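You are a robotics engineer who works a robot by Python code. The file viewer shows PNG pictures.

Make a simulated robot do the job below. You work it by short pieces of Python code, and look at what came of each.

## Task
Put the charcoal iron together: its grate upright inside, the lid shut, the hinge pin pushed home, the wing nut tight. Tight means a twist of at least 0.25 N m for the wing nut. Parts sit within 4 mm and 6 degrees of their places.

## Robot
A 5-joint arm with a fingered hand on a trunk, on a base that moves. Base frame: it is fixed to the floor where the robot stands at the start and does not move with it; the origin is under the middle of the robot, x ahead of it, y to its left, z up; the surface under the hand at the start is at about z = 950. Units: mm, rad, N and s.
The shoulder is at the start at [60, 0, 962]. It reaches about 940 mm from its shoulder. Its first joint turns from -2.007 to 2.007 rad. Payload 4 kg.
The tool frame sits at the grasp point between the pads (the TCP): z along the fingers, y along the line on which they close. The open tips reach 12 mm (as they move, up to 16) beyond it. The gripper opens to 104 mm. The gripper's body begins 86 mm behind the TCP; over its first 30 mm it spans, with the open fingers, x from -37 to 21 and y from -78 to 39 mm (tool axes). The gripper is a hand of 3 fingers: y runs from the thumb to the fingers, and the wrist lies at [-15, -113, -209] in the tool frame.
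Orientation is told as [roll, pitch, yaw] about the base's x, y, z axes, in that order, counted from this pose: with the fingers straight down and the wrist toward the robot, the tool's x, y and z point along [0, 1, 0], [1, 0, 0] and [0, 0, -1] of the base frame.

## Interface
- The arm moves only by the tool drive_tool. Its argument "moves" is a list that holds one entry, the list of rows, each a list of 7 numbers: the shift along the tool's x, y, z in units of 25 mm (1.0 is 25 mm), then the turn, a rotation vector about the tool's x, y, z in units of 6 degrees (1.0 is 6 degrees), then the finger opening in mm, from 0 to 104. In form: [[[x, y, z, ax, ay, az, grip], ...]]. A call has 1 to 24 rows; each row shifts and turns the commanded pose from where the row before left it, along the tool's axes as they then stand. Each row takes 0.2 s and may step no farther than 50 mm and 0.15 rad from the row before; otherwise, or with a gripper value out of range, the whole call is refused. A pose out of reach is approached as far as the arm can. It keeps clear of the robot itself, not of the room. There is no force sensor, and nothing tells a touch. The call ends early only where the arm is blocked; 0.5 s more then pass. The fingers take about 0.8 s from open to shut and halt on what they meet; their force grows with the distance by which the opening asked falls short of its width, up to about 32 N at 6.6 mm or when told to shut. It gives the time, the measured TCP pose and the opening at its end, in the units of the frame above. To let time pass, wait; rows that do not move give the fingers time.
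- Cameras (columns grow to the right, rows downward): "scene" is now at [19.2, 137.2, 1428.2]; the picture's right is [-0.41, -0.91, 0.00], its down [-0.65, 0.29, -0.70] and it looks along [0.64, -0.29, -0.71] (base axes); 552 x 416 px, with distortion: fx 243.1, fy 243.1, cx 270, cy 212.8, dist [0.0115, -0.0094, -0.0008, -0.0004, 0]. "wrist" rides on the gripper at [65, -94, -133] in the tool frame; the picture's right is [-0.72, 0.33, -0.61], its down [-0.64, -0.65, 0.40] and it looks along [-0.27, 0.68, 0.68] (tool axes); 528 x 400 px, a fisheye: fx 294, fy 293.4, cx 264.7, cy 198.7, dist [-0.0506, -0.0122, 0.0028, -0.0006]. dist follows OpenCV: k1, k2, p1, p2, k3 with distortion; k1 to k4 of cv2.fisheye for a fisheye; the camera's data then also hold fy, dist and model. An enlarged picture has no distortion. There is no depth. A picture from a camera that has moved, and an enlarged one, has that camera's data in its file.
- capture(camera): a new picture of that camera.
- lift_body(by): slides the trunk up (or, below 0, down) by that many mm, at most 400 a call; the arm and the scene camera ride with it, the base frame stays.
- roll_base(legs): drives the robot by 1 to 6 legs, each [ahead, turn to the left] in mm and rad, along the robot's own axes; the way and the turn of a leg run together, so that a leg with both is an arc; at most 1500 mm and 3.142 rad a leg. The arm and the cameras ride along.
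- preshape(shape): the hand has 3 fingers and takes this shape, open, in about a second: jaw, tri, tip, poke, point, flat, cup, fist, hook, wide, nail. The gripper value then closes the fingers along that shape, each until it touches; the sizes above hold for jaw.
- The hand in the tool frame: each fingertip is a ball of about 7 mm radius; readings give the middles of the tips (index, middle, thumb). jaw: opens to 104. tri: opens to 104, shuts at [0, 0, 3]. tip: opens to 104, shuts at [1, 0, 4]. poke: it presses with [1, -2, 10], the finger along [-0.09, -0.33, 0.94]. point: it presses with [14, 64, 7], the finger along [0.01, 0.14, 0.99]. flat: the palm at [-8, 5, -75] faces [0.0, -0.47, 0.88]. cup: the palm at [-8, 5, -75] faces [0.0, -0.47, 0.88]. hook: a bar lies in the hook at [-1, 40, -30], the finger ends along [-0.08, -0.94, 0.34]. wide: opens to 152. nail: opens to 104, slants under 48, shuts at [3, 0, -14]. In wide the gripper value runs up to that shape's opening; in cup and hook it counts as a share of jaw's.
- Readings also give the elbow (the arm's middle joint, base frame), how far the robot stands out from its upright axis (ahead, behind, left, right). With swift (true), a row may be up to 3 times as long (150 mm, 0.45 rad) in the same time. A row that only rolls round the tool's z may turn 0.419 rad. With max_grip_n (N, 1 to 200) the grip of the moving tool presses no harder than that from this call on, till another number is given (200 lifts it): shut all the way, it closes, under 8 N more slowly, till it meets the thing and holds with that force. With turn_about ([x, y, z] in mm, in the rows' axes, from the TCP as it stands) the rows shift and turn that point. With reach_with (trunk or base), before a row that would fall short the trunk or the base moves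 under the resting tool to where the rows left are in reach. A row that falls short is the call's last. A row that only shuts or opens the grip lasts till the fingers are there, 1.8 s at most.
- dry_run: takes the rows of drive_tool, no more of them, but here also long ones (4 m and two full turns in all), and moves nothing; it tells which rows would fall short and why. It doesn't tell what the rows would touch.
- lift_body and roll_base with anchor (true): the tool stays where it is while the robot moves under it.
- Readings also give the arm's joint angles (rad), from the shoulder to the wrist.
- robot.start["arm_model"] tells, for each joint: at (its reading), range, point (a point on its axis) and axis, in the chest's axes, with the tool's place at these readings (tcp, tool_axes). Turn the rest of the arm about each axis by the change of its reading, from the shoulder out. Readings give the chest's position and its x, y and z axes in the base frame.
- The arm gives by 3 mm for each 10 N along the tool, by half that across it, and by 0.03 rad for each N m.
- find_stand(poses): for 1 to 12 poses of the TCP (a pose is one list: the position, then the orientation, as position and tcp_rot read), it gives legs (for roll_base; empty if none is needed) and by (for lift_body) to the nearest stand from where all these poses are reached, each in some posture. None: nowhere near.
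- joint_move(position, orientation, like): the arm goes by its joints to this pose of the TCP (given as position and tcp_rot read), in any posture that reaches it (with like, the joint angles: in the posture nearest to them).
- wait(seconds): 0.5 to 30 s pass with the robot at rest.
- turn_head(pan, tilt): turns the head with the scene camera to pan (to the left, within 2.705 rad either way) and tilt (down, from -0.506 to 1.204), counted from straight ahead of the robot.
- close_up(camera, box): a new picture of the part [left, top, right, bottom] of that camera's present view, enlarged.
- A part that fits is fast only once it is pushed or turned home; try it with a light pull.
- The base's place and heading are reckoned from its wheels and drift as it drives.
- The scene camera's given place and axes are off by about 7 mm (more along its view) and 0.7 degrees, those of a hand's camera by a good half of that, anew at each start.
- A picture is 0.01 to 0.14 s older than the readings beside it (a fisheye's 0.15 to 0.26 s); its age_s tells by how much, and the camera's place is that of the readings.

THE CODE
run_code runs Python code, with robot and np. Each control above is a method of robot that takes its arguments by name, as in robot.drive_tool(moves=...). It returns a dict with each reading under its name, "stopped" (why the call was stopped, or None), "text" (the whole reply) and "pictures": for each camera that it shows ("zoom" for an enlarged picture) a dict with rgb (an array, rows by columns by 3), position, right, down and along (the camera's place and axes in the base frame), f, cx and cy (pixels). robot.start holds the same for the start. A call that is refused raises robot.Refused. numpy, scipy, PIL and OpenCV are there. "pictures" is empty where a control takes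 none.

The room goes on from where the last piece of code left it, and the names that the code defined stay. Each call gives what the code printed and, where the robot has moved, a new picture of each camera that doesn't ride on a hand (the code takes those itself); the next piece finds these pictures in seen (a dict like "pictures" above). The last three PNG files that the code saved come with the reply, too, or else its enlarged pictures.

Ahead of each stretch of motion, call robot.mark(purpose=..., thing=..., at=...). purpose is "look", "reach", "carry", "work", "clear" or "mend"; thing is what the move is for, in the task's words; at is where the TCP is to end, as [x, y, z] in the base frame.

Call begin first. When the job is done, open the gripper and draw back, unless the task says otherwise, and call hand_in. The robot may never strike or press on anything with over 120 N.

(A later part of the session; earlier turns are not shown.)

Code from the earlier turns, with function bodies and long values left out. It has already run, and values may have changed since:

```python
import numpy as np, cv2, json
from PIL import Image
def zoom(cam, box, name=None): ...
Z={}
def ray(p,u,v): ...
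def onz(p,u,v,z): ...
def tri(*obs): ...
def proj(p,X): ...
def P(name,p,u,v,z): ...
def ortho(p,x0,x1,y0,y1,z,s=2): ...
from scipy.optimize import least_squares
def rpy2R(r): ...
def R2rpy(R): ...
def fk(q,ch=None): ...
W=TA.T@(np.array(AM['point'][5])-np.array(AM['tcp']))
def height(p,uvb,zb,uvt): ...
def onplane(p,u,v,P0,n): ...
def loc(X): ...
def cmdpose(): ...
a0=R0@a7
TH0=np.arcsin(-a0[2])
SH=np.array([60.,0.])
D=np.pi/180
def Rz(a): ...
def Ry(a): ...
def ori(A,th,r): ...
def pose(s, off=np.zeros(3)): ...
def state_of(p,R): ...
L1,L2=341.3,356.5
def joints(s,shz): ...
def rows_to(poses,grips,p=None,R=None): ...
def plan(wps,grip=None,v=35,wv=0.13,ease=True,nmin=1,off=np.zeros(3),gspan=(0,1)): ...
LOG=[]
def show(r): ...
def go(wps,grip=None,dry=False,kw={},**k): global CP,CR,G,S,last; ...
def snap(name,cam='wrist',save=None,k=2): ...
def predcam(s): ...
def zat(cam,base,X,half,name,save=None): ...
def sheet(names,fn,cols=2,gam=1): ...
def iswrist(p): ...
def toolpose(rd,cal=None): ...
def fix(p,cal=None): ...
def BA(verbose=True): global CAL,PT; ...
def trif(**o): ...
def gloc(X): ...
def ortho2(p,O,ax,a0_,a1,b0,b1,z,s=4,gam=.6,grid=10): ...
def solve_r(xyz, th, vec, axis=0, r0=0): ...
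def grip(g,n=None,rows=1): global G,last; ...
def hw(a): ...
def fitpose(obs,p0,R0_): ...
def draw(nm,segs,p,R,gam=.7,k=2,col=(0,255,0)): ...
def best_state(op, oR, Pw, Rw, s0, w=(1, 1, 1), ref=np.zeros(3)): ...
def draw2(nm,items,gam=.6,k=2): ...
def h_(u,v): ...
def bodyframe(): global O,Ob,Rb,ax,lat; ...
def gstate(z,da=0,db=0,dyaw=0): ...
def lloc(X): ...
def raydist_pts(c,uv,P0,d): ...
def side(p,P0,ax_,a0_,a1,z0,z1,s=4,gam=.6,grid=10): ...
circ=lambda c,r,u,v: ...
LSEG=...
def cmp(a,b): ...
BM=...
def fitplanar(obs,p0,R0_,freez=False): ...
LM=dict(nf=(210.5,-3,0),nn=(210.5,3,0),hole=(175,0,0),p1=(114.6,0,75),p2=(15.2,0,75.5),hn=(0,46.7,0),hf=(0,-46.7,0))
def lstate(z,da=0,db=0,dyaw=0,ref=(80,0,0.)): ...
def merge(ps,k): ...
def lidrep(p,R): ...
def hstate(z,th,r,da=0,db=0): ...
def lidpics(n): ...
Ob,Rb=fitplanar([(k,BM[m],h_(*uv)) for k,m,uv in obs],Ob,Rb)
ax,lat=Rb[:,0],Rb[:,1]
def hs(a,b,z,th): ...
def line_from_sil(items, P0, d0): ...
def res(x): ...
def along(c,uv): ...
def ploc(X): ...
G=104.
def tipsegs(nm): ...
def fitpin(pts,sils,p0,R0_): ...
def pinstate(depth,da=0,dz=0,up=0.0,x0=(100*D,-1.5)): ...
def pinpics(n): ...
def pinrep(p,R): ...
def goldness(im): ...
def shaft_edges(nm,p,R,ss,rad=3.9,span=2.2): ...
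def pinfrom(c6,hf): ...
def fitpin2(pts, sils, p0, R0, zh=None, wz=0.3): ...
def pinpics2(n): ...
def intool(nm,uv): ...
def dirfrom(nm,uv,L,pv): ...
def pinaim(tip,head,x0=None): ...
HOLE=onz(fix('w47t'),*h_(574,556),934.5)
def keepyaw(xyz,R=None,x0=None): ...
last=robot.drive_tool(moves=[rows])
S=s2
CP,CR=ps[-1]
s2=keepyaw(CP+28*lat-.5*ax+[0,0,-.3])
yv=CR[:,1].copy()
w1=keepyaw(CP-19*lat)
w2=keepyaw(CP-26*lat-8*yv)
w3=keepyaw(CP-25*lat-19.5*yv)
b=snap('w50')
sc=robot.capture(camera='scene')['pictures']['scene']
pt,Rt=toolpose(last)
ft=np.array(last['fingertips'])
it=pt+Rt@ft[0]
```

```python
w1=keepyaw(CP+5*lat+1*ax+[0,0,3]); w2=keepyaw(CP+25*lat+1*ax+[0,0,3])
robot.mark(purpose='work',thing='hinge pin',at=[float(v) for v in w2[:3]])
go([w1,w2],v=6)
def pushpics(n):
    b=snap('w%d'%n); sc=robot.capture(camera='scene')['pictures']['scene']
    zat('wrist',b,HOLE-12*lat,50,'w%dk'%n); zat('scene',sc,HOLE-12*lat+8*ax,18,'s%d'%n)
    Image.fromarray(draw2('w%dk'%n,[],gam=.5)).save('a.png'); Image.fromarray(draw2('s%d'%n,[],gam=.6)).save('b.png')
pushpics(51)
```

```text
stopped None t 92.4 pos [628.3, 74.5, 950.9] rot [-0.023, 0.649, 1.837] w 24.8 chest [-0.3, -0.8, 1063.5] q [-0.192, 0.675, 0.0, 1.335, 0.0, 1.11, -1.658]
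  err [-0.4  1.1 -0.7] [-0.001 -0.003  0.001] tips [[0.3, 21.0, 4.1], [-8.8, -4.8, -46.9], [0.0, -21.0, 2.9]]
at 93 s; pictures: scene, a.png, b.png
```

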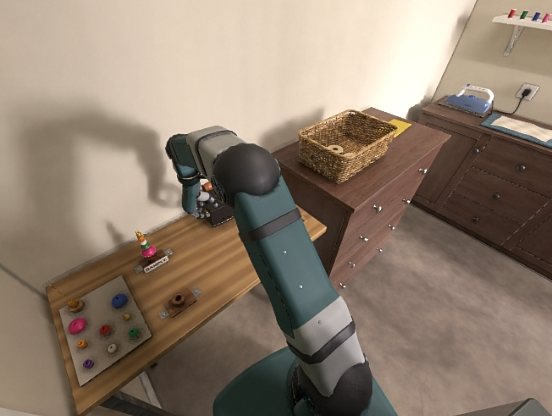

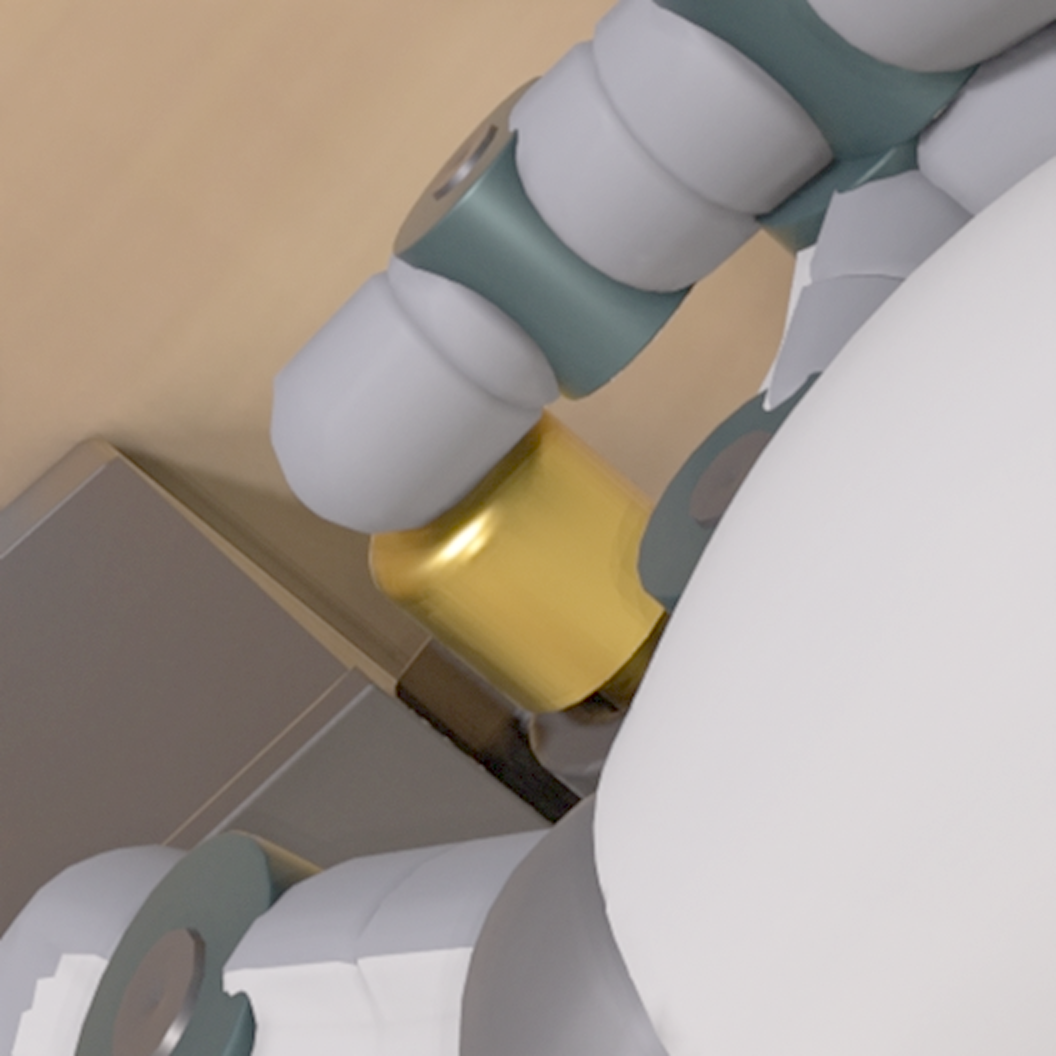

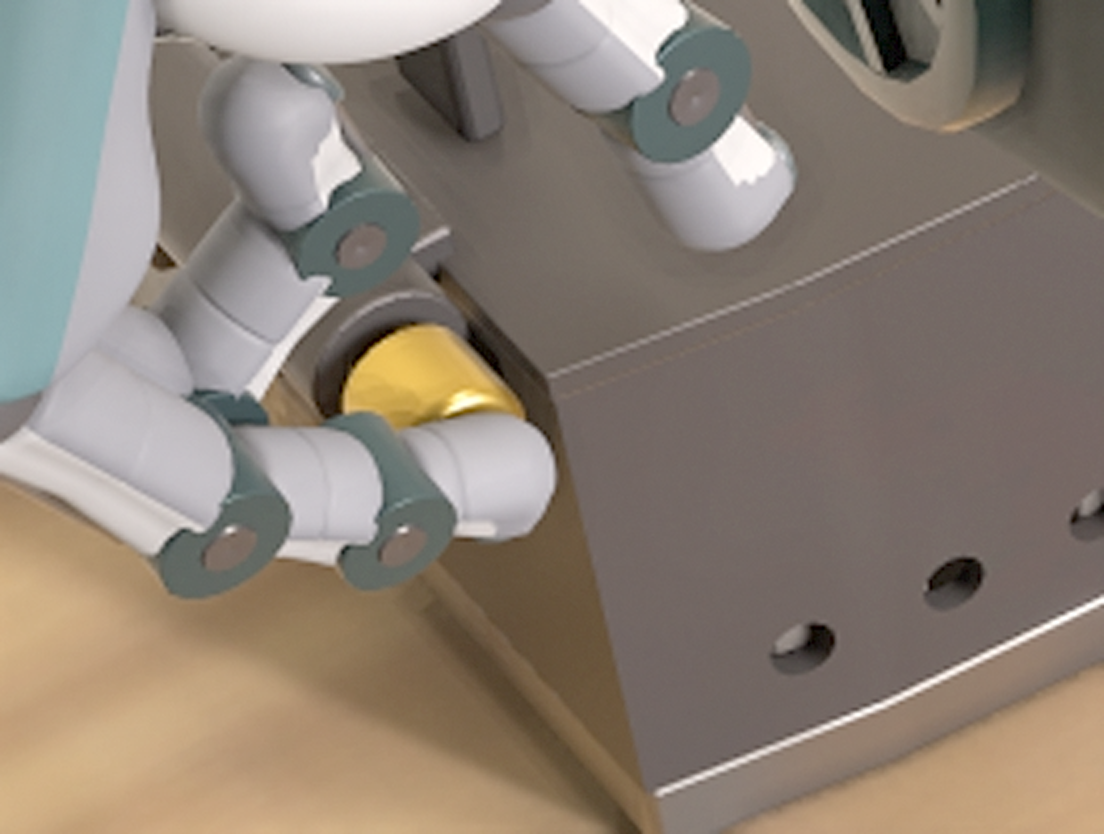

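```python
def gapfit(nm,headpts,knpts):
    c=fix(nm)
    def cres(C,r,pts):
        out=[]
        for uv in pts:
            X=onplane(c,*h_(*uv),C,lat); out.append(np.linalg.norm(X-C)-r)
        return out
    def res(x):
        C=Ob+Rb@[x[0],x[1],935.5]
        return cres(C,9.7,knpts)+cres(C-x[2]*lat,8,headpts)+[.1*(x[0]+13)]
    s=least_squares(res,[-13,-30,4]); print(nm,s.x.round(2),np.round(res(s.x),2)); return s.x
g=gapfit('w51k',[(560,710),(600,690),(635,655),(662,612)],[(531,735),(540,762),(565,785),(585,795)])
g2=gapfit('s51',[(345,400),(365,355),(400,330),(435,326)],[(315,385),(330,335),(375,298),(420,290),(455,305)])
print('sole',(Rb.T@(onz(fix('s51'),*h_(657,795),862)-Ob)).round(1))
```

```text
w51k [-12.87 -28.96   4.84] [ 0.43 -0.16 -0.19  0.55 -0.58  0.02  0.21  0.16  0.01]
s51 [-14.55 -30.36   4.5 ] [-0.44  0.15  0.17 -0.11  0.06  0.03  0.17  0.03 -0.4  -0.15]
sole [ -0.6 -44.6 863. ]
at 93 s; pictures: none, as the robot has not moved
```

```python
w2=keepyaw(CP+8*lat+[0,0,-.5])
robot.mark(purpose='work',thing='hinge pin',at=[float(v) for v in w2[:3]])
ps=[pose(S*(1-u)+w2*u)[:2] for u in (.4,.75,1,1)]
last=robot.drive_tool(moves=[rows_to(ps,[G]*4)]); LOG.append(last); S=w2; CP,CR=ps[-1]; show(last)
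pushpics(52)
```

```text
stopped None t 93.5 pos [635.5, 75.8, 951.7] rot [-0.018, 0.646, 1.842] w 25.1 chest [-0.1, -0.7, 1062.5] q [-0.194, 0.705, 0.0, 1.285, 0.0, 1.136, -1.66]
  err [-0.9  0.1  0.6] [0.001 0.002 0.003] tips [[1.0, 19.6, 3.9], [-8.8, -4.8, -46.9], [0.0, -21.0, 2.9]]
at 94 s; pictures: scene, a.png, b.png
```

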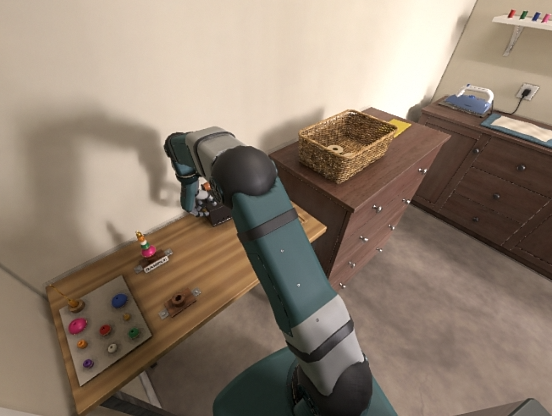

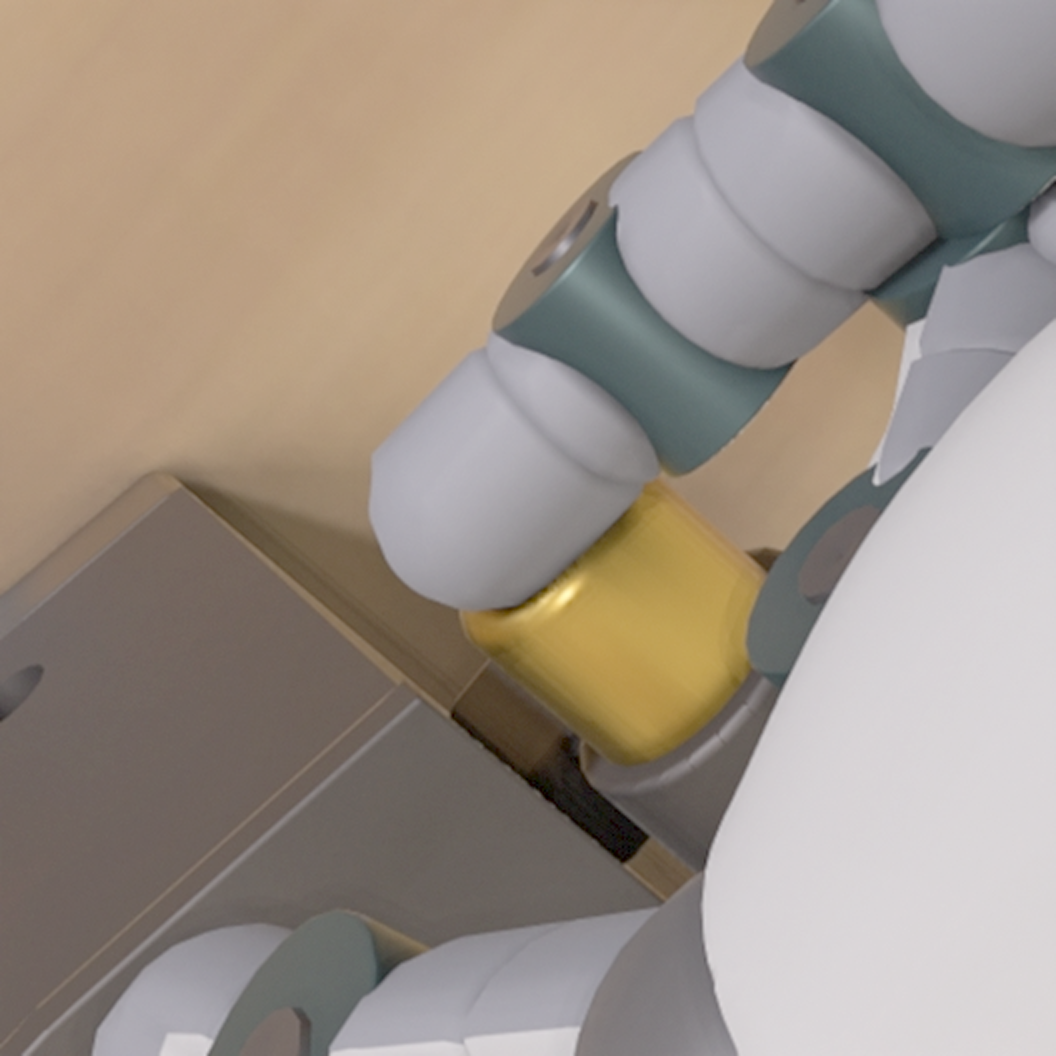

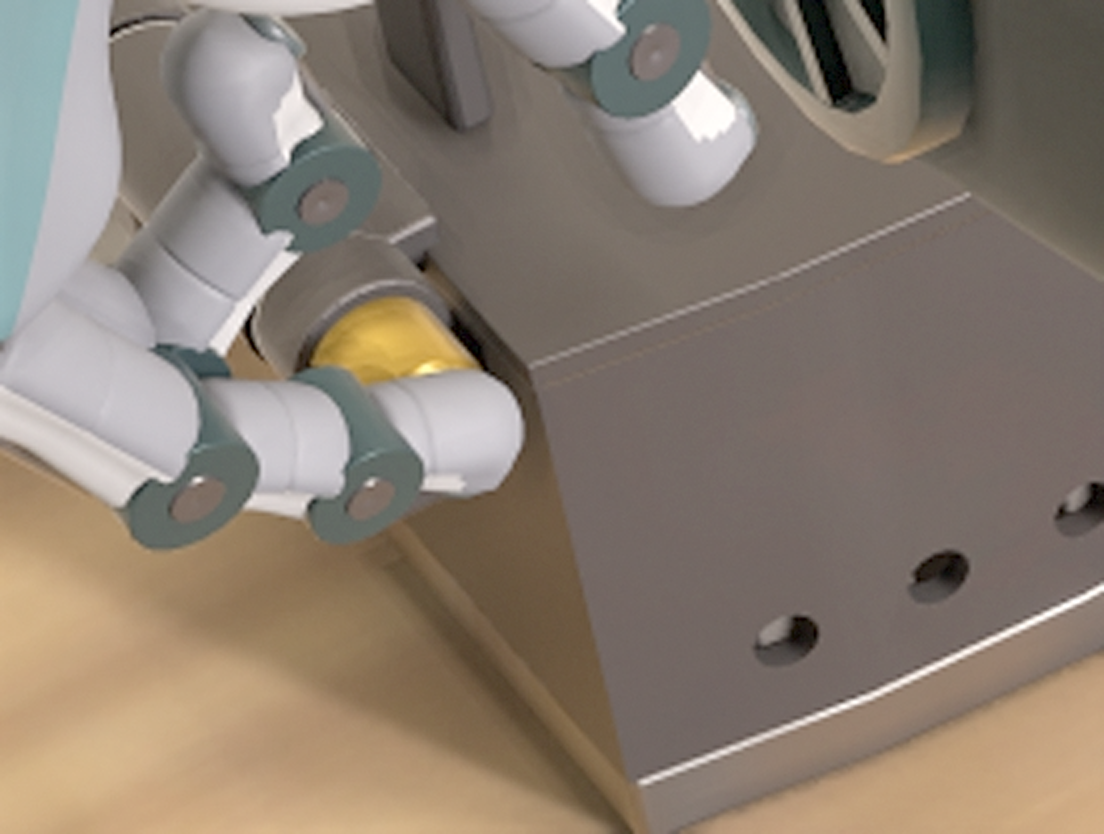

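```python
zat('wrist',Z['w52'],Ob+Rb@[-8,-30,938],20,'w52z'); Image.fromarray(draw2('w52z',[],gam=.5)).save('a.png')
g=gapfit('w52k',[(625,765),(660,757),(700,730),(735,693)],[(582,765),(600,787),(650,785),(700,757),(740,720)])
g2=gapfit('s52',[(315,355),(340,315),(375,298),(410,298)],[(300,350),(320,312),(360,285),(400,277),(430,288)])
print('sole',(Rb.T@(onz(fix('s52'),*h_(640,783),862)-Ob)).round(1))
for nm,uv in (('s51',(550,378)),('s52',(532,367)),('s51',(1035,178)),('s51',(953,582)),('s52',(938,576))):
    print(nm,(Rb.T@(onz(fix(nm),*h_(*uv),934.5 if uv[1]<400 else 880)-Ob)).round(1))
```

```text
w52k [-14.91 -26.93   0.46] [ 0.4  -0.03 -0.25  0.03  0.29 -0.13 -0.11 -0.    0.11 -0.19]
s52 [-15.28 -27.38   0.91] [-0.35  0.22  0.06  0.01 -0.04 -0.15  0.3  -0.1  -0.27 -0.23]
sole [ -1.3 -41.7 863. ]
s51 [ -1.9 -44.6 935.5]
s52 [ -2.6 -41.9 935.5]
s51 [ 58.8 -52.3 935.5]
s51 [ 38.7 -53.5 881. ]
s52 [ 37.8 -51.6 881. ]
at 94 s; pictures: a.png
```

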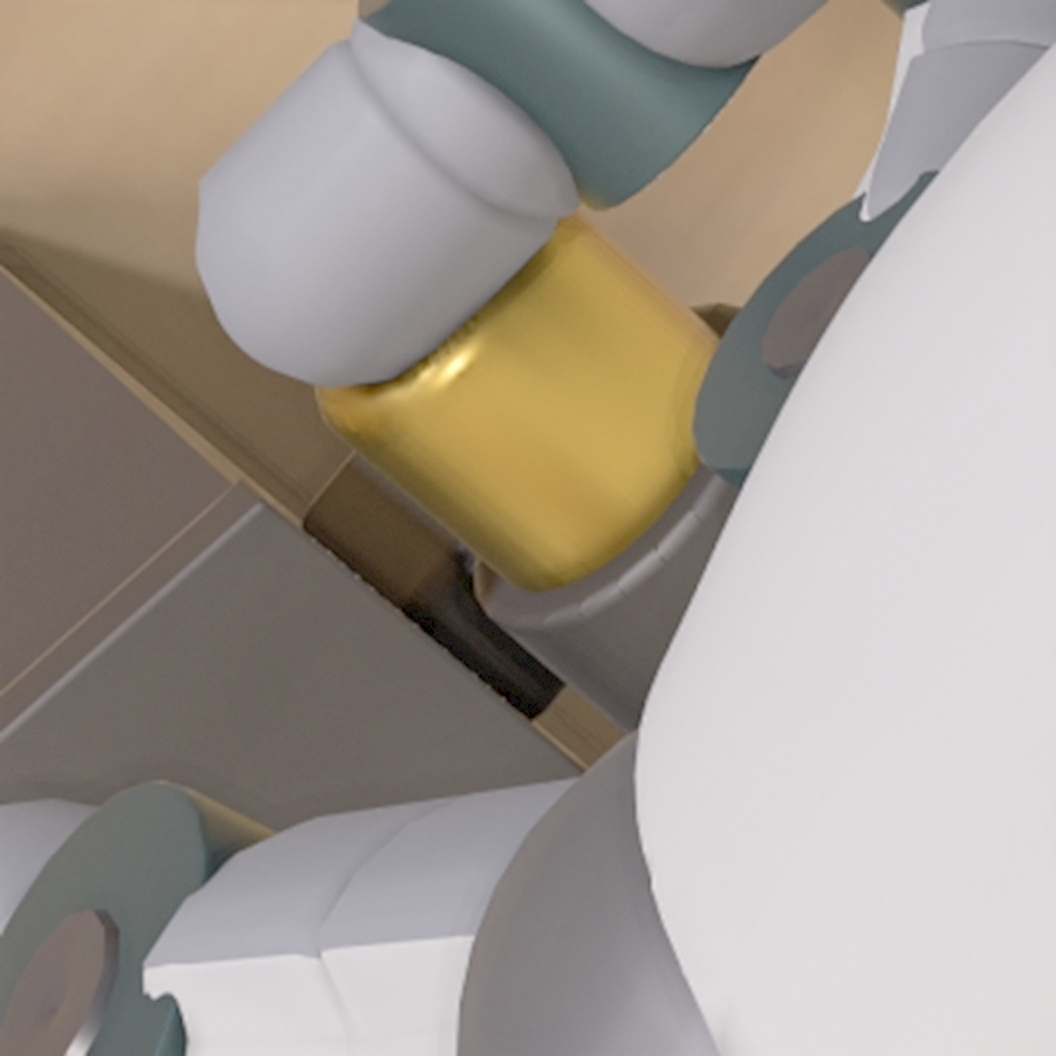

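```python
P49=np.array([624.331,89.368,936.889]); zv=CR[:,2].copy()
tgt=P49+20.4*lat-.8*ax-3*zv
print('from',Rb.T@(CP-tgt))
w1=keepyaw(CP-4*lat+4*yv); w2=keepyaw(tgt-13*lat); w3=keepyaw(tgt)
robot.mark(purpose='reach',thing='hinge pin',at=[float(v) for v in w3[:3]])
go([w1,w2,w3],v=10)
HOLE=Ob+Rb@[-14.5,-27.2,935.5]
pushpics(53)
```

```text
from [ 19.168 -12.755  11.856]
stopped None t 95.2 pos [640.7, 98.2, 939.8] rot [-0.019, 0.646, 1.84] w 22.4 chest [-0.3, 0.7, 1062.1] q [-0.227, 0.749, 0.0, 1.243, 0.0, 1.133, -1.623]
  err [-2.4  0.5  0.5] [0.    0.001 0.002] tips [[-0.2, 19.7, 4.7], [-8.8, -4.8, -46.9], [0.0, -21.0, 2.9]]
at 95 s; pictures: scene, a.png, b.png
```

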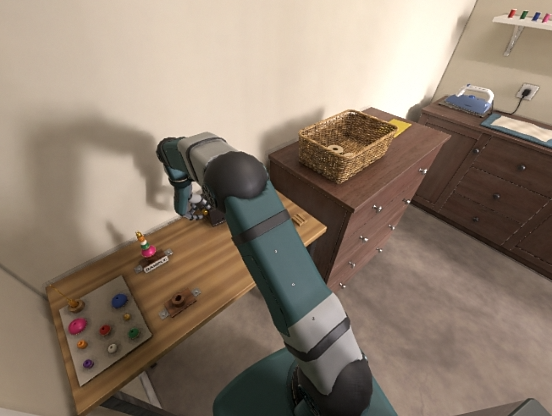

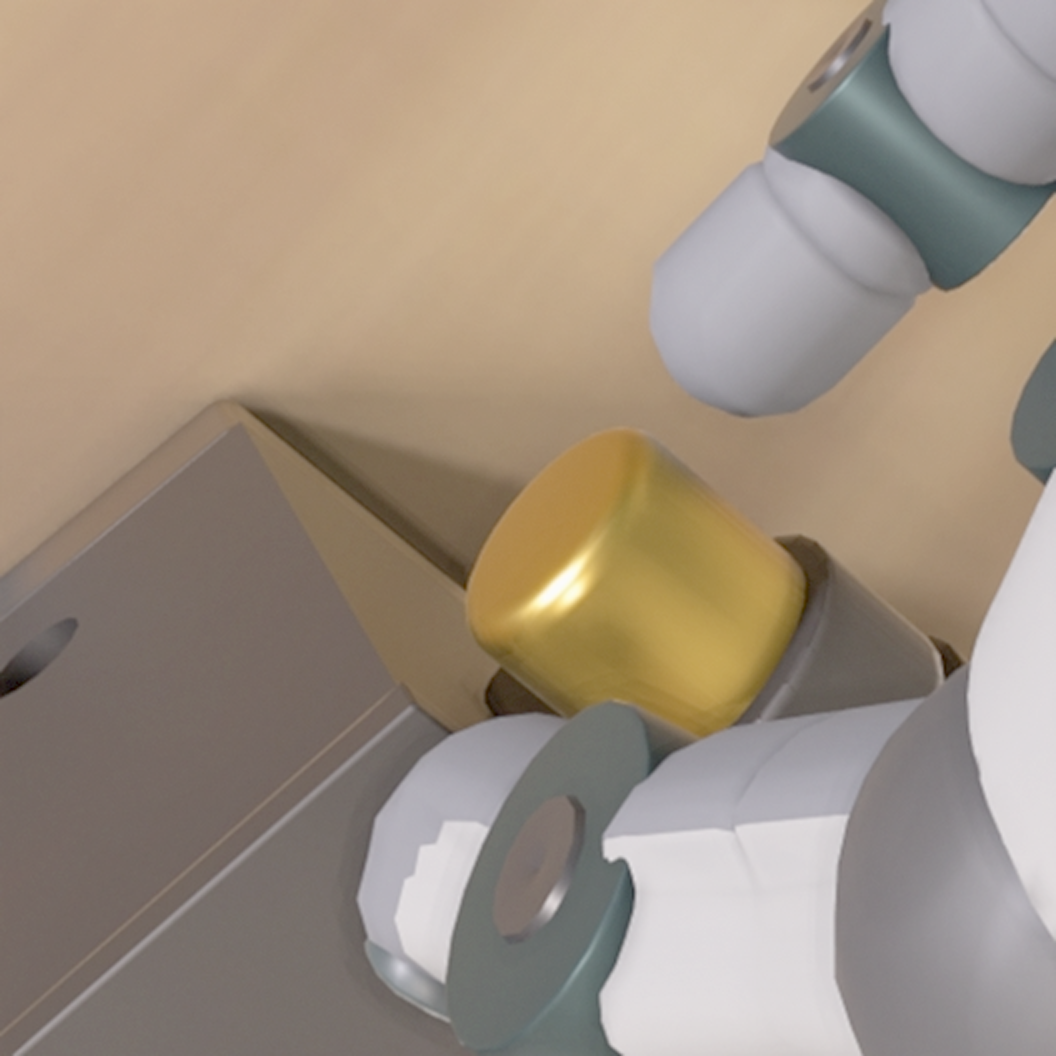

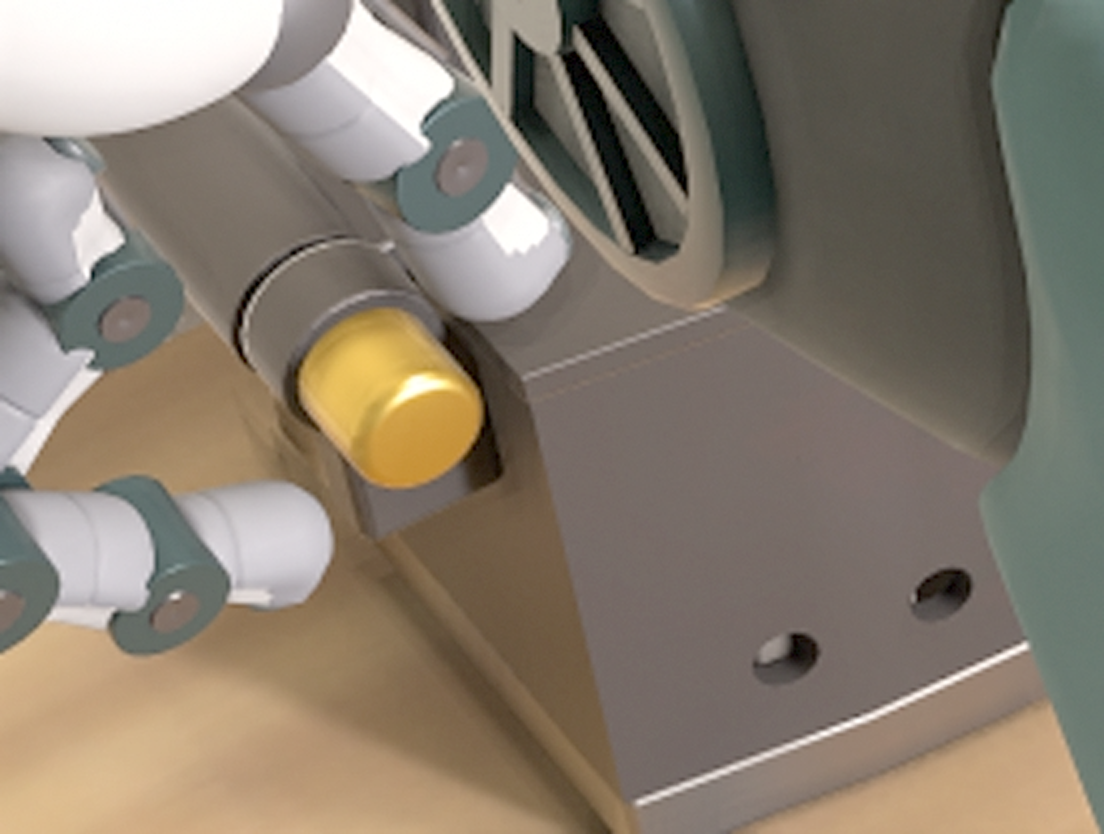

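```python
w2=keepyaw(CP-4*lat)
robot.mark(purpose='work',thing='hinge pin',at=[float(v) for v in w2[:3]])
grip(0,n=3)
ps=[pose(S*(1-u)+w2*u)[:2] for u in (.5,1,1)]
last=robot.drive_tool(moves=[rows_to(ps,[G]*3)]); LOG.append(last); S=w2; CP,CR=ps[-1]; show(last)
pushpics(54)
```

```text
stopped None t 96.5 pos [640.7, 98.2, 939.8] rot [-0.022, 0.648, 1.839] w 8.8 chest [-0.3, 0.8, 1062.0] q [-0.227, 0.749, 0.0, 1.243, 0.0, 1.131, -1.625]
  err [-2.4  0.5  0.5] [-0.001 -0.002  0.002] tips [[0.9, 10.1, 4.5], [-8.9, -5.0, -51.0], [0.6, -14.3, 2.9]]
stopped None t 97.1 pos [636.8, 96.7, 938.5] rot [-0.024, 0.648, 1.839] w 8.3 chest [-0.3, 0.8, 1062.1] q [-0.227, 0.738, 0.0, 1.264, 0.0, 1.122, -1.625]
  err [-2.5  0.1 -0.8] [-0.001 -0.003  0.004] tips [[0.9, 10.1, 4.5], [-9.0, -2.8, -53.4], [0.6, -14.3, 2.9]]
at 97 s; pictures: scene, a.png, b.png
```

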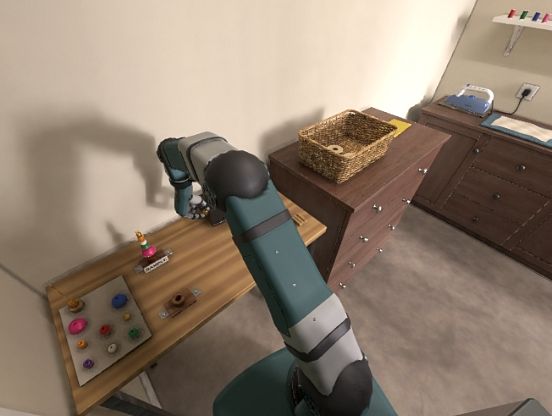

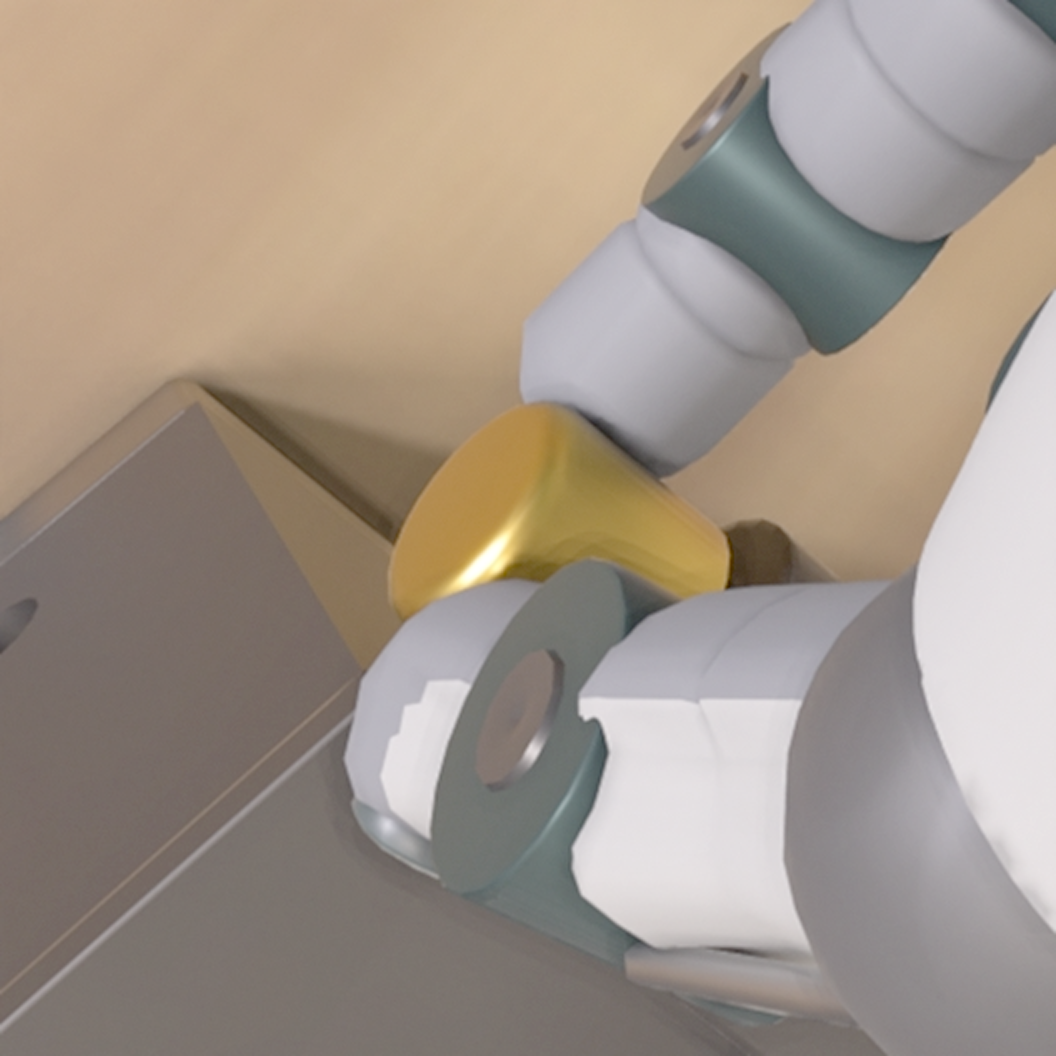

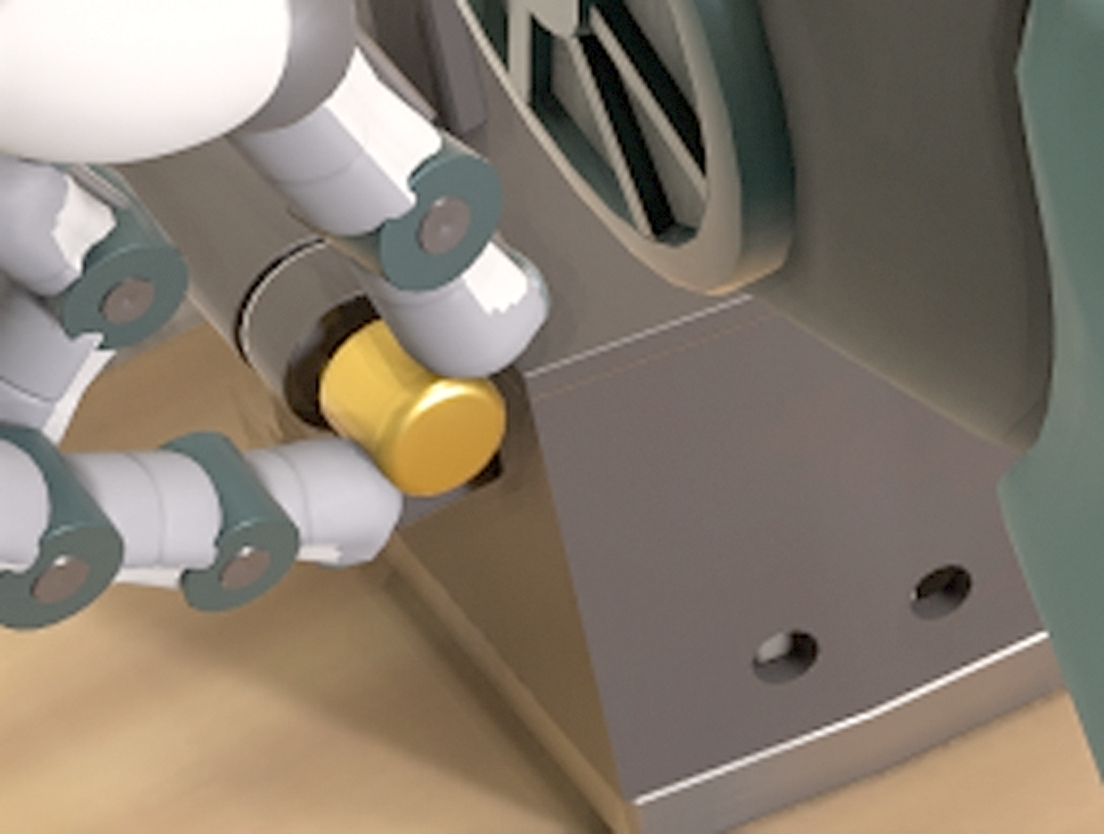

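```python
print('sole',(Rb.T@(onz(fix('s54'),*h_(636,803),862)-Ob)).round(1),'lid corner',(Rb.T@(onz(fix('s54'),*h_(527,377),934.5)-Ob)).round(1))
print(BM); print(LM); 
for s in LSEG: a=np.array(s); print(a.min(0).round(1),a.max(0).round(1))
print(W,a0,SH,TH0,L1,L2)
sc=robot.capture(camera='scene')['pictures']['scene']; zat('scene',sc,Ob+Rb@[60,0,940],70,'s54g')
Image.fromarray(draw2('s54g',[],gam=.6)).save('a.png'); Image.fromarray(draw2('w54',[],gam=.6)).save('b.png')
sheet(['wnut','n2','w1nut','w2nut'],'c.png',gam=.7)
```

```text
sole [ -1.5 -41.  863. ] lid corner [ -2.6 -40.9 935.5]
{'hfo': (0, 46.7, 930.3), 'hno': (0, -46.7, 930.3), 'stud': (175, 0, 945.8), 'kf': (-13.3, 23.3, 935.5), 'kn': (-13.3, -34.4, 935.5), 'hnb': (0, -46.7, 851.5), 'nose_n': (210.5, -2.9, 930), 'nose_f': (210.5, 2.9, 930), 'nose_in': (207.2, 0, 930)}
{'nf': (210.5, -3, 0), 'nn': (210.5, 3, 0), 'hole': (175, 0, 0), 'p1': (114.6, 0, 75), 'p2': (15.2, 0, 75.5), 'hn': (0, 46.7, 0), 'hf': (0, -46.7, 0), 'kn': (-13.3, -22.2, 0)}
[  0.  -46.7   0. ] [ 0.  46.7  0. ]
[210.5  -3.    0. ] [210.5   3.    0. ]
[170.  -5.   0.] [180.   5.   0.]
[112.3 -10.   75.3] [117.5  10.   75.3]
[ 12.6 -10.   75.3] [17.8 10.  75.3]
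[-23.3  22.2 -10. ] [-3.3 22.2 10. ]
[-23.3 -22.2 -10. ] [ -3.3 -22.2  10. ]
[ -15.082 -113.578 -209.195] [ 0.602 -0.    -0.799] [60.  0.] 0.9250427783630272 341.3 356.5
c.png [('wnut', (528, 528), 487.5), ('n2', (417, 552), 3694.5), ('w1nut', (528, 528), 1573.0), ('w2nut', (528, 528), 1399.9)]
at 97 s; pictures: a.png, b.png, c.png
```

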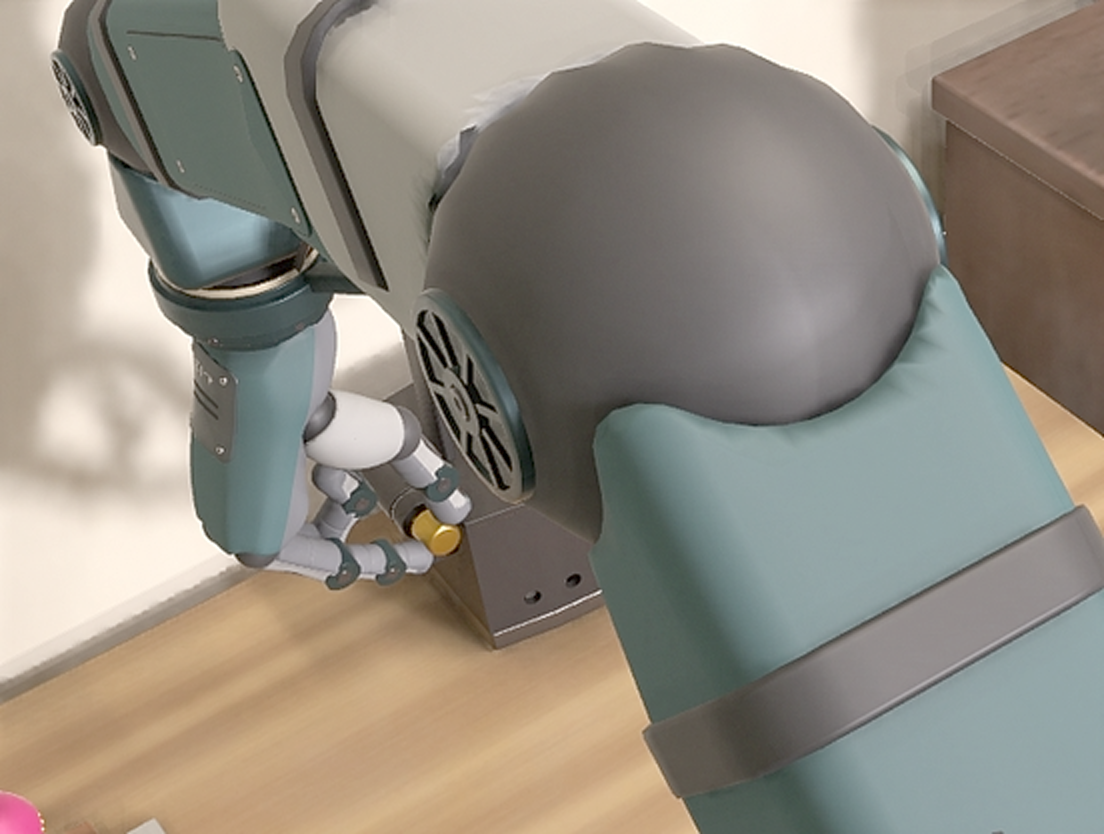

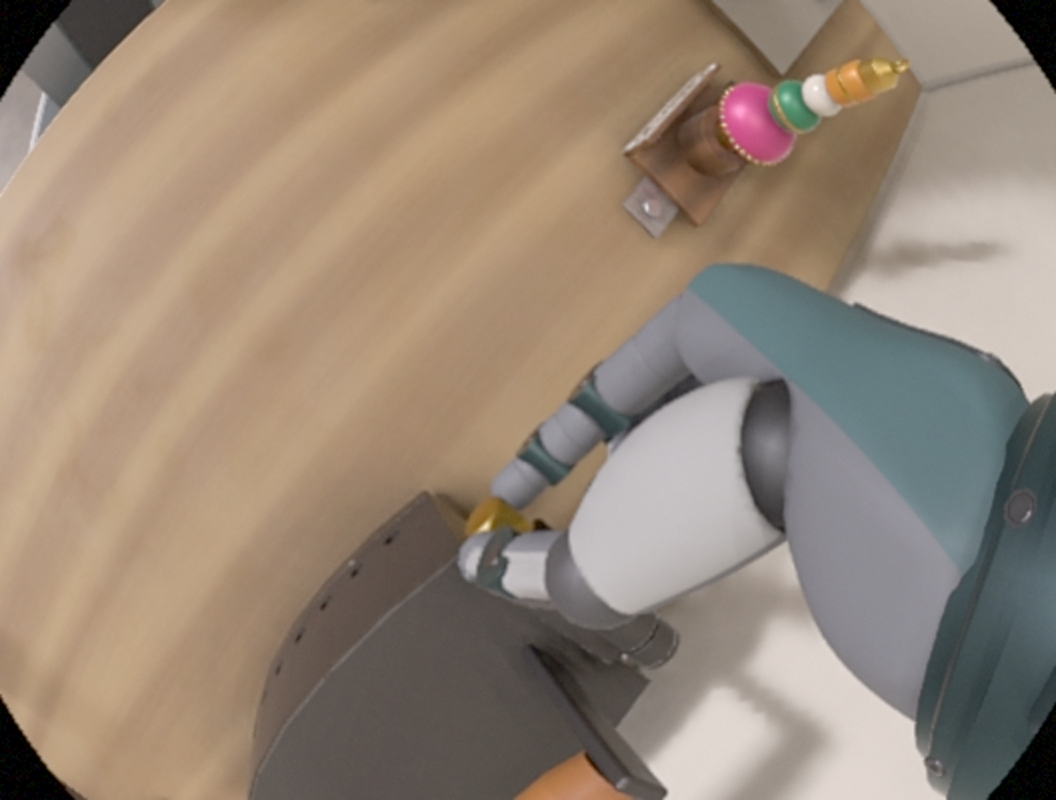

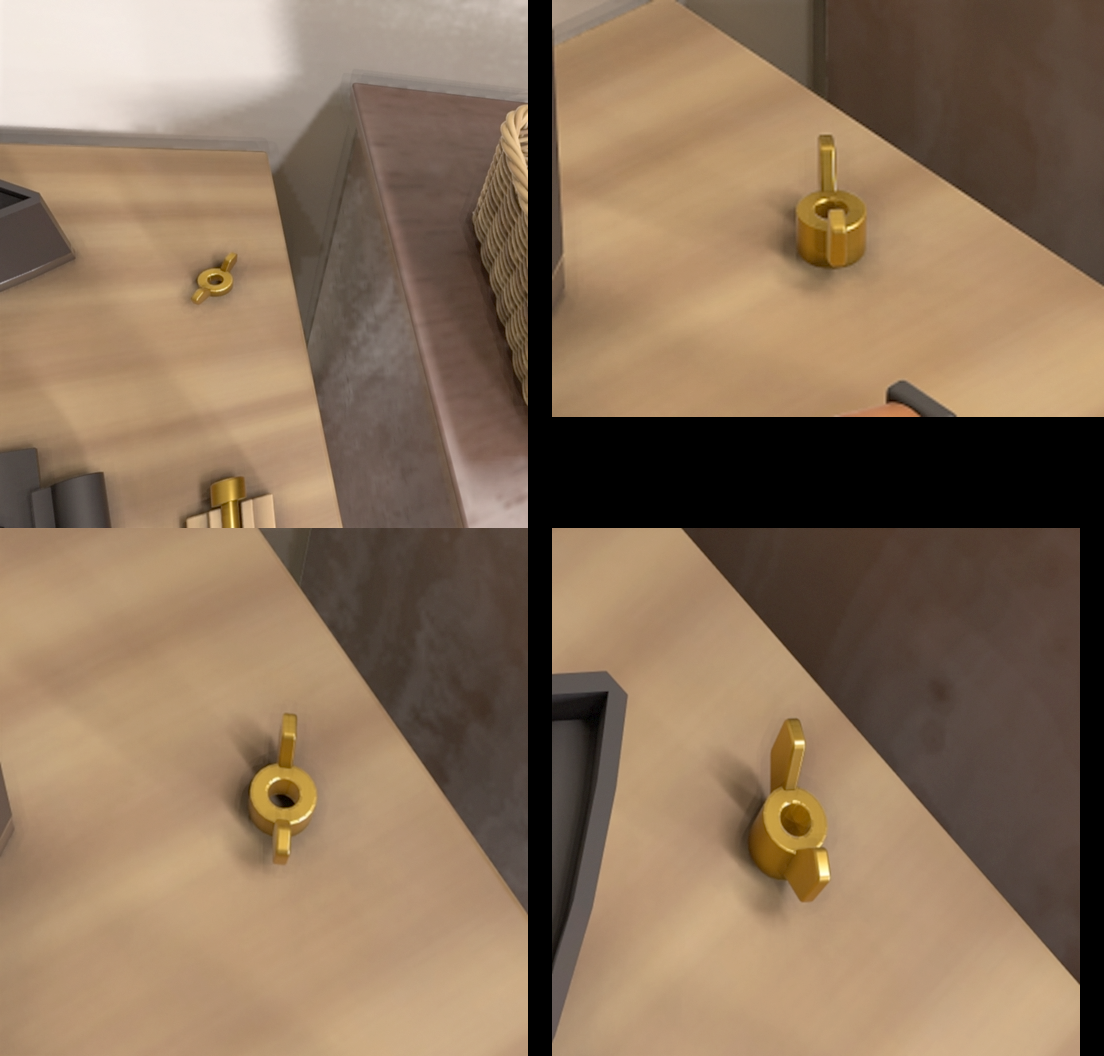

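```python
def boxpts(lo,hi,st=4):
    g=[np.linspace(l,h,max(2,int((h-l)/st)+1)) for l,h in zip(lo,hi)]
    return np.stack(np.meshgrid(*g,indexing='ij'),-1).reshape(-1,3)
def cylpts(a,b,r,st=4):
    a,b=np.array(a,float),np.array(b,float); d=(b-a)/np.linalg.norm(b-a); u=np.cross(d,[0,0,1.]) if abs(d[2])<.9 else np.array([1.,0,0]); u/=np.linalg.norm(u); v=np.cross(d,u)
    return np.array([a+(b-a)*t+r*(np.cos(q)*u+np.sin(q)*v) for t in np.linspace(0,1,int(np.linalg.norm(b-a)/st)+2) for q in np.linspace(0,2*np.pi,20,endpoint=False)])
lidp=boxpts([0,-56,0],[210,56,0],5); hw=np.interp(lidp[:,0],[0,60,110,160,210],[46.7,55,50,32,3]); lidp=lidp[abs(lidp[:,1])<=hw]
IRON={'post':np.r_[boxpts([12.6,-10,0],[17.8,10,75.3]),boxpts([112.3,-10,0],[117.5,10,75.3])],'handle':cylpts([18,0,65],[112,0,65],16.5),'lid':lidp,'hinge':cylpts([-13.3,-48,0],[-13.3,38,0],9.7)}
def handsph(w):
    t=w/2+7; u=w/104
    ch=[[(0,-t,3,7.5),(0,-t-4+2*u,-14,9),(0,-32-20*u,-44-2*u,14),(0,-35,-85,18)],
        [(.5,t,4,7),(1.5,t+13-8*u,-6-4*u,8.5),(3,t+30-24*u,-26-6*u,9.5),(6,32,-62,11)],
        [(-9,-4,-46,7),(-9,8,-34,8.5),(-10,30,-30,9.5),(-11,32,-62,11)]]
    out=[]
    for c in ch:
        c=np.array(c,float)
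        for a,b in zip(c,c[1:]): out+=[a+(b-a)*q for q in (0,.33,.66,1)]
    return np.array(out)
PALM=np.r_[boxpts([-28,-50,-90],[24,42,-62],6),boxpts([-37,-78,-116],[21,39,-86],6),boxpts([45,-114,-153],[85,-74,-118],8)]
from scipy.spatial import cKDTree
TREE={k:cKDTree(v) for k,v in IRON.items()}
def clear(p,R,w,O,Rr):
    hs=handsph(w); X=(p+hs[:,:3]@R.T-O)@Rr; Pm=(p+PALM@R.T-O)@Rr
    o={k:(round((t.query(X)[0]-hs[:,3]).min(),1),round(t.query(Pm)[0].min(),1)) for k,t in TREE.items()}
    o['bmax']=round(max((X[:,1]+hs[:,3]).max(),Pm[:,1].max())); return o
hd2=0.265; lat2=np.array([np.cos(hd2),np.sin(hd2),0]); ax2=np.cross(lat2,[0,0,1]); Rb2=np.stack([ax2,lat2,[0,0,1]],1)
O2=HOLE-Rb2@[-13.3,-34.4,0]; print(O2, Rb2.T@(CP-O2))
def ystate(xyz,head,x0=(53*D,0)):
    yv=np.array([np.cos(head),np.sin(head),0])
    s=least_squares(lambda x: pose([*xyz,*x])[1][:,1]-yv,x0); return np.r_[xyz,s.x]
sq=ystate(O2+Rb2@[-14,-5,5],hd2+.025); print(sq,(Rb2.T@pose(sq)[1]).round(2),clear(*pose(sq)[:2],104,O2,Rb2))
wps=[np.r_[O2+Rb2@[-18,-56,22],S[3],S[4]+.1],np.r_[O2+Rb2@[-24,-42,46],74*D,-.8],ystate(O2+Rb2@[-14.5,-5,34],hd2+.025)]
rows,ps,s,g=plan(wps,104,v=30,wv=.14,gspan=(.45,1))
for (p,R),r in zip(ps,rows): print((Rb2.T@(p-O2)).round(),round(r[6]),clear(p,R,max(26,r[6]),O2,Rb2))
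```

```text
[684.462  90.813 934.525] [-17.383 -42.101   4.757]
[675.969 103.015 939.525   0.918  -0.174] [[-0.99 -0.02  0.1 ]
 [-0.02  1.    0.  ]
 [-0.1  -0.   -0.99]] {'post': (np.float64(12.3), np.float64(5.5)), 'handle': (np.float64(19.2), np.float64(10.5)), 'lid': (np.float64(10.6), np.float64(68.4)), 'hinge': (np.float64(8.8), np.float64(57.3)), 'bmax': 69}
[-18. -53.  18.] 0 {'post': (np.float64(38.3), np.float64(38.5)), 'handle': (np.float64(36.3), np.float64(41.0)), 'lid': (np.float64(21.1), np.float64(86.3)), 'hinge': (np.float64(3.0), np.float64(68.7)), 'bmax': -12}
[-18. -56.  28.] 0 {'post': (np.float64(41.9), np.float64(44.9)), 'handle': (np.float64(39.7), np.float64(46.2)), 'lid': (np.float64(27.9), np.float64(92.4)), 'hinge': (np.float64(6.7), np.float64(74.6)), 'bmax': -2}
[-20. -54.  34.] 0 {'post': (np.float64(43.4), np.float64(48.7)), 'handle': (np.float64(41.3), np.float64(50.3)), 'lid': (np.float64(31.0), np.float64(96.3)), 'hinge': (np.float64(10.8), np.float64(78.4)), 'bmax': 9}
[-21. -52.  39.] 0 {'post': (np.float64(44.9), np.float64(51.7)), 'handle': (np.float64(42.7), np.float64(53.5)), 'lid': (np.float64(34.8), np.float64(99.5)), 'hinge': (np.float64(15.4), np.float64(81.6)), 'bmax': 18}
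[-23. -49.  43.] 0 {'post': (np.float64(46.0), np.float64(53.3)), 'handle': (np.float64(43.5), np.float64(55.4)), 'lid': (np.float64(38.0), np.float64(101.8)), 'hinge': (np.float64(19.2), np.float64(83.9)), 'bmax': 25}
[-24. -45.  45.] 2 {'post': (np.float64(45.7), np.float64(53.5)), 'handle': (np.float64(44.0), np.float64(55.6)), 'lid': (np.float64(40.1), np.float64(102.6)), 'hinge': (np.float64(21.8), np.float64(85.8)), 'bmax': 31}
[-24. -42.  46.] 17 {'post': (np.float64(41.8), np.float64(51.6)), 'handle': (np.float64(44.0), np.float64(53.4)), 'lid': (np.float64(40.5), np.float64(102.4)), 'hinge': (np.float64(22.7), np.float64(86.7)), 'bmax': 35}
[-23. -38.  46.] 33 {'post': (np.float64(37.0), np.float64(48.2)), 'handle': (np.float64(41.8), np.float64(49.4)), 'lid': (np.float64(39.7), np.float64(101.6)), 'hinge': (np.float64(22.0), np.float64(87.1)), 'bmax': 37}
[-22. -33.  45.] 49 {'post': (np.float64(31.7), np.float64(44.0)), 'handle': (np.float64(36.8), np.float64(44.4)), 'lid': (np.float64(38.3), np.float64(101.2)), 'hinge': (np.float64(20.4), np.float64(88.1)), 'bmax': 39}
[-20. -26.  43.] 65 {'post': (np.float64(26.4), np.float64(39.3)), 'handle': (np.float64(31.9), np.float64(38.6)), 'lid': (np.float64(35.9), np.float64(101.0)), 'hinge': (np.float64(18.4), np.float64(88.7)), 'bmax': 39}
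[-18. -18.  40.] 80 {'post': (np.float64(21.3), np.float64(33.6)), 'handle': (np.float64(27.2), np.float64(32.0)), 'lid': (np.float64(32.7), np.float64(100.4)), 'hinge': (np.float64(16.0), np.float64(88.5)), 'bmax': 51}
[-16.  -9.  36.] 96 {'post': (np.float64(15.8), np.float64(27.5)), 'handle': (np.float64(20.9), np.float64(24.6)), 'lid': (np.float64(28.9), np.float64(98.7)), 'hinge': (np.float64(15.3), np.float64(87.4)), 'bmax': 64}
[-14.  -5.  34.] 104 {'post': (np.float64(12.8), np.float64(24.0)), 'handle': (np.float64(17.6), np.float64(20.5)), 'lid': (np.float64(28.0), np.float64(97.3)), 'hinge': (np.float64(19.0), np.float64(86.2)), 'bmax': 69}
at 97 s; pictures: none, as the robot has not moved
```

```python
w2=keepyaw(CP+4*lat)
robot.mark(purpose='work',thing='hinge pin',at=[float(v) for v in w2[:3]])
ps=[pose(S*(1-u)+w2*u)[:2] for u in (.5,1,1)]
last=robot.drive_tool(moves=[rows_to(ps,[G]*3)]); LOG.append(last); S=w2; CP,CR=ps[-1]; show(last)
robot.mark(purpose='reach',thing='hinge pin',at=[float(v) for v in sq[:3]])
grip(26,n=200)
go(wps,104,v=30,wv=.14,gspan=(.4,.9))
b=snap('w55',save='a.png'); sc=robot.capture(camera='scene')['pictures']['scene']
zat('wrist',b,O2+Rb2@[-13,-5,5],110,'w55k'); zat('scene',sc,O2+Rb2@[-13,-5,30],40,'s55')
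Image.fromarray(draw2('w55k',[tipsegs('w55k')],gam=.5)).save('b.png'); Image.fromarray(draw2('s55',[tipsegs('s55')],gam=.6)).save('c.png')
```

```text
stopped None t 97.8 pos [642.6, 97.2, 939.3] rot [-0.019, 0.649, 1.838] w 8.3 chest [-0.4, 0.9, 1062.1] q [-0.227, 0.752, 0.0, 1.239, 0.0, 1.133, -1.625]
  err [-0.5 -0.5  0. ] [-0.003  0.    -0.   ] tips [[0.9, 10.1, 4.5], [-9.0, -2.8, -53.4], [0.6, -14.3, 2.9]]
stopped None t 99.3 pos [641.7, 96.5, 939.4] rot [-0.022, 0.648, 1.838] w 27.2 chest [-0.3, 0.7, 1062.1] q [-0.227, 0.752, 0.0, 1.239, 0.0, 1.133, -1.625]
  err [-1.4 -1.2  0.1] [-0.001 -0.002  0.001] tips [[-0.8, 20.0, 3.7], [-8.0, -4.3, -48.8], [-0.3, -21.0, 2.4]]
stopped None t 102.4 pos [674.1, 103.3, 967.9] rot [-0.104, 0.001, 0.288] w 97.3 chest [-0.2, 0.8, 1062.1] q [-0.152, 0.494, 0.0, 1.665, 0.0, 0.332, -0.175]
  err [-1.7 -0.2 -0.6] [ 0.     0.001 -0.002] tips [[-0.8, 58.4, 1.7], [-7.8, -3.9, -46.6], [0.2, -60.4, 0.8]]
at 105 s; pictures: scene, a.png, b.png, c.png
```

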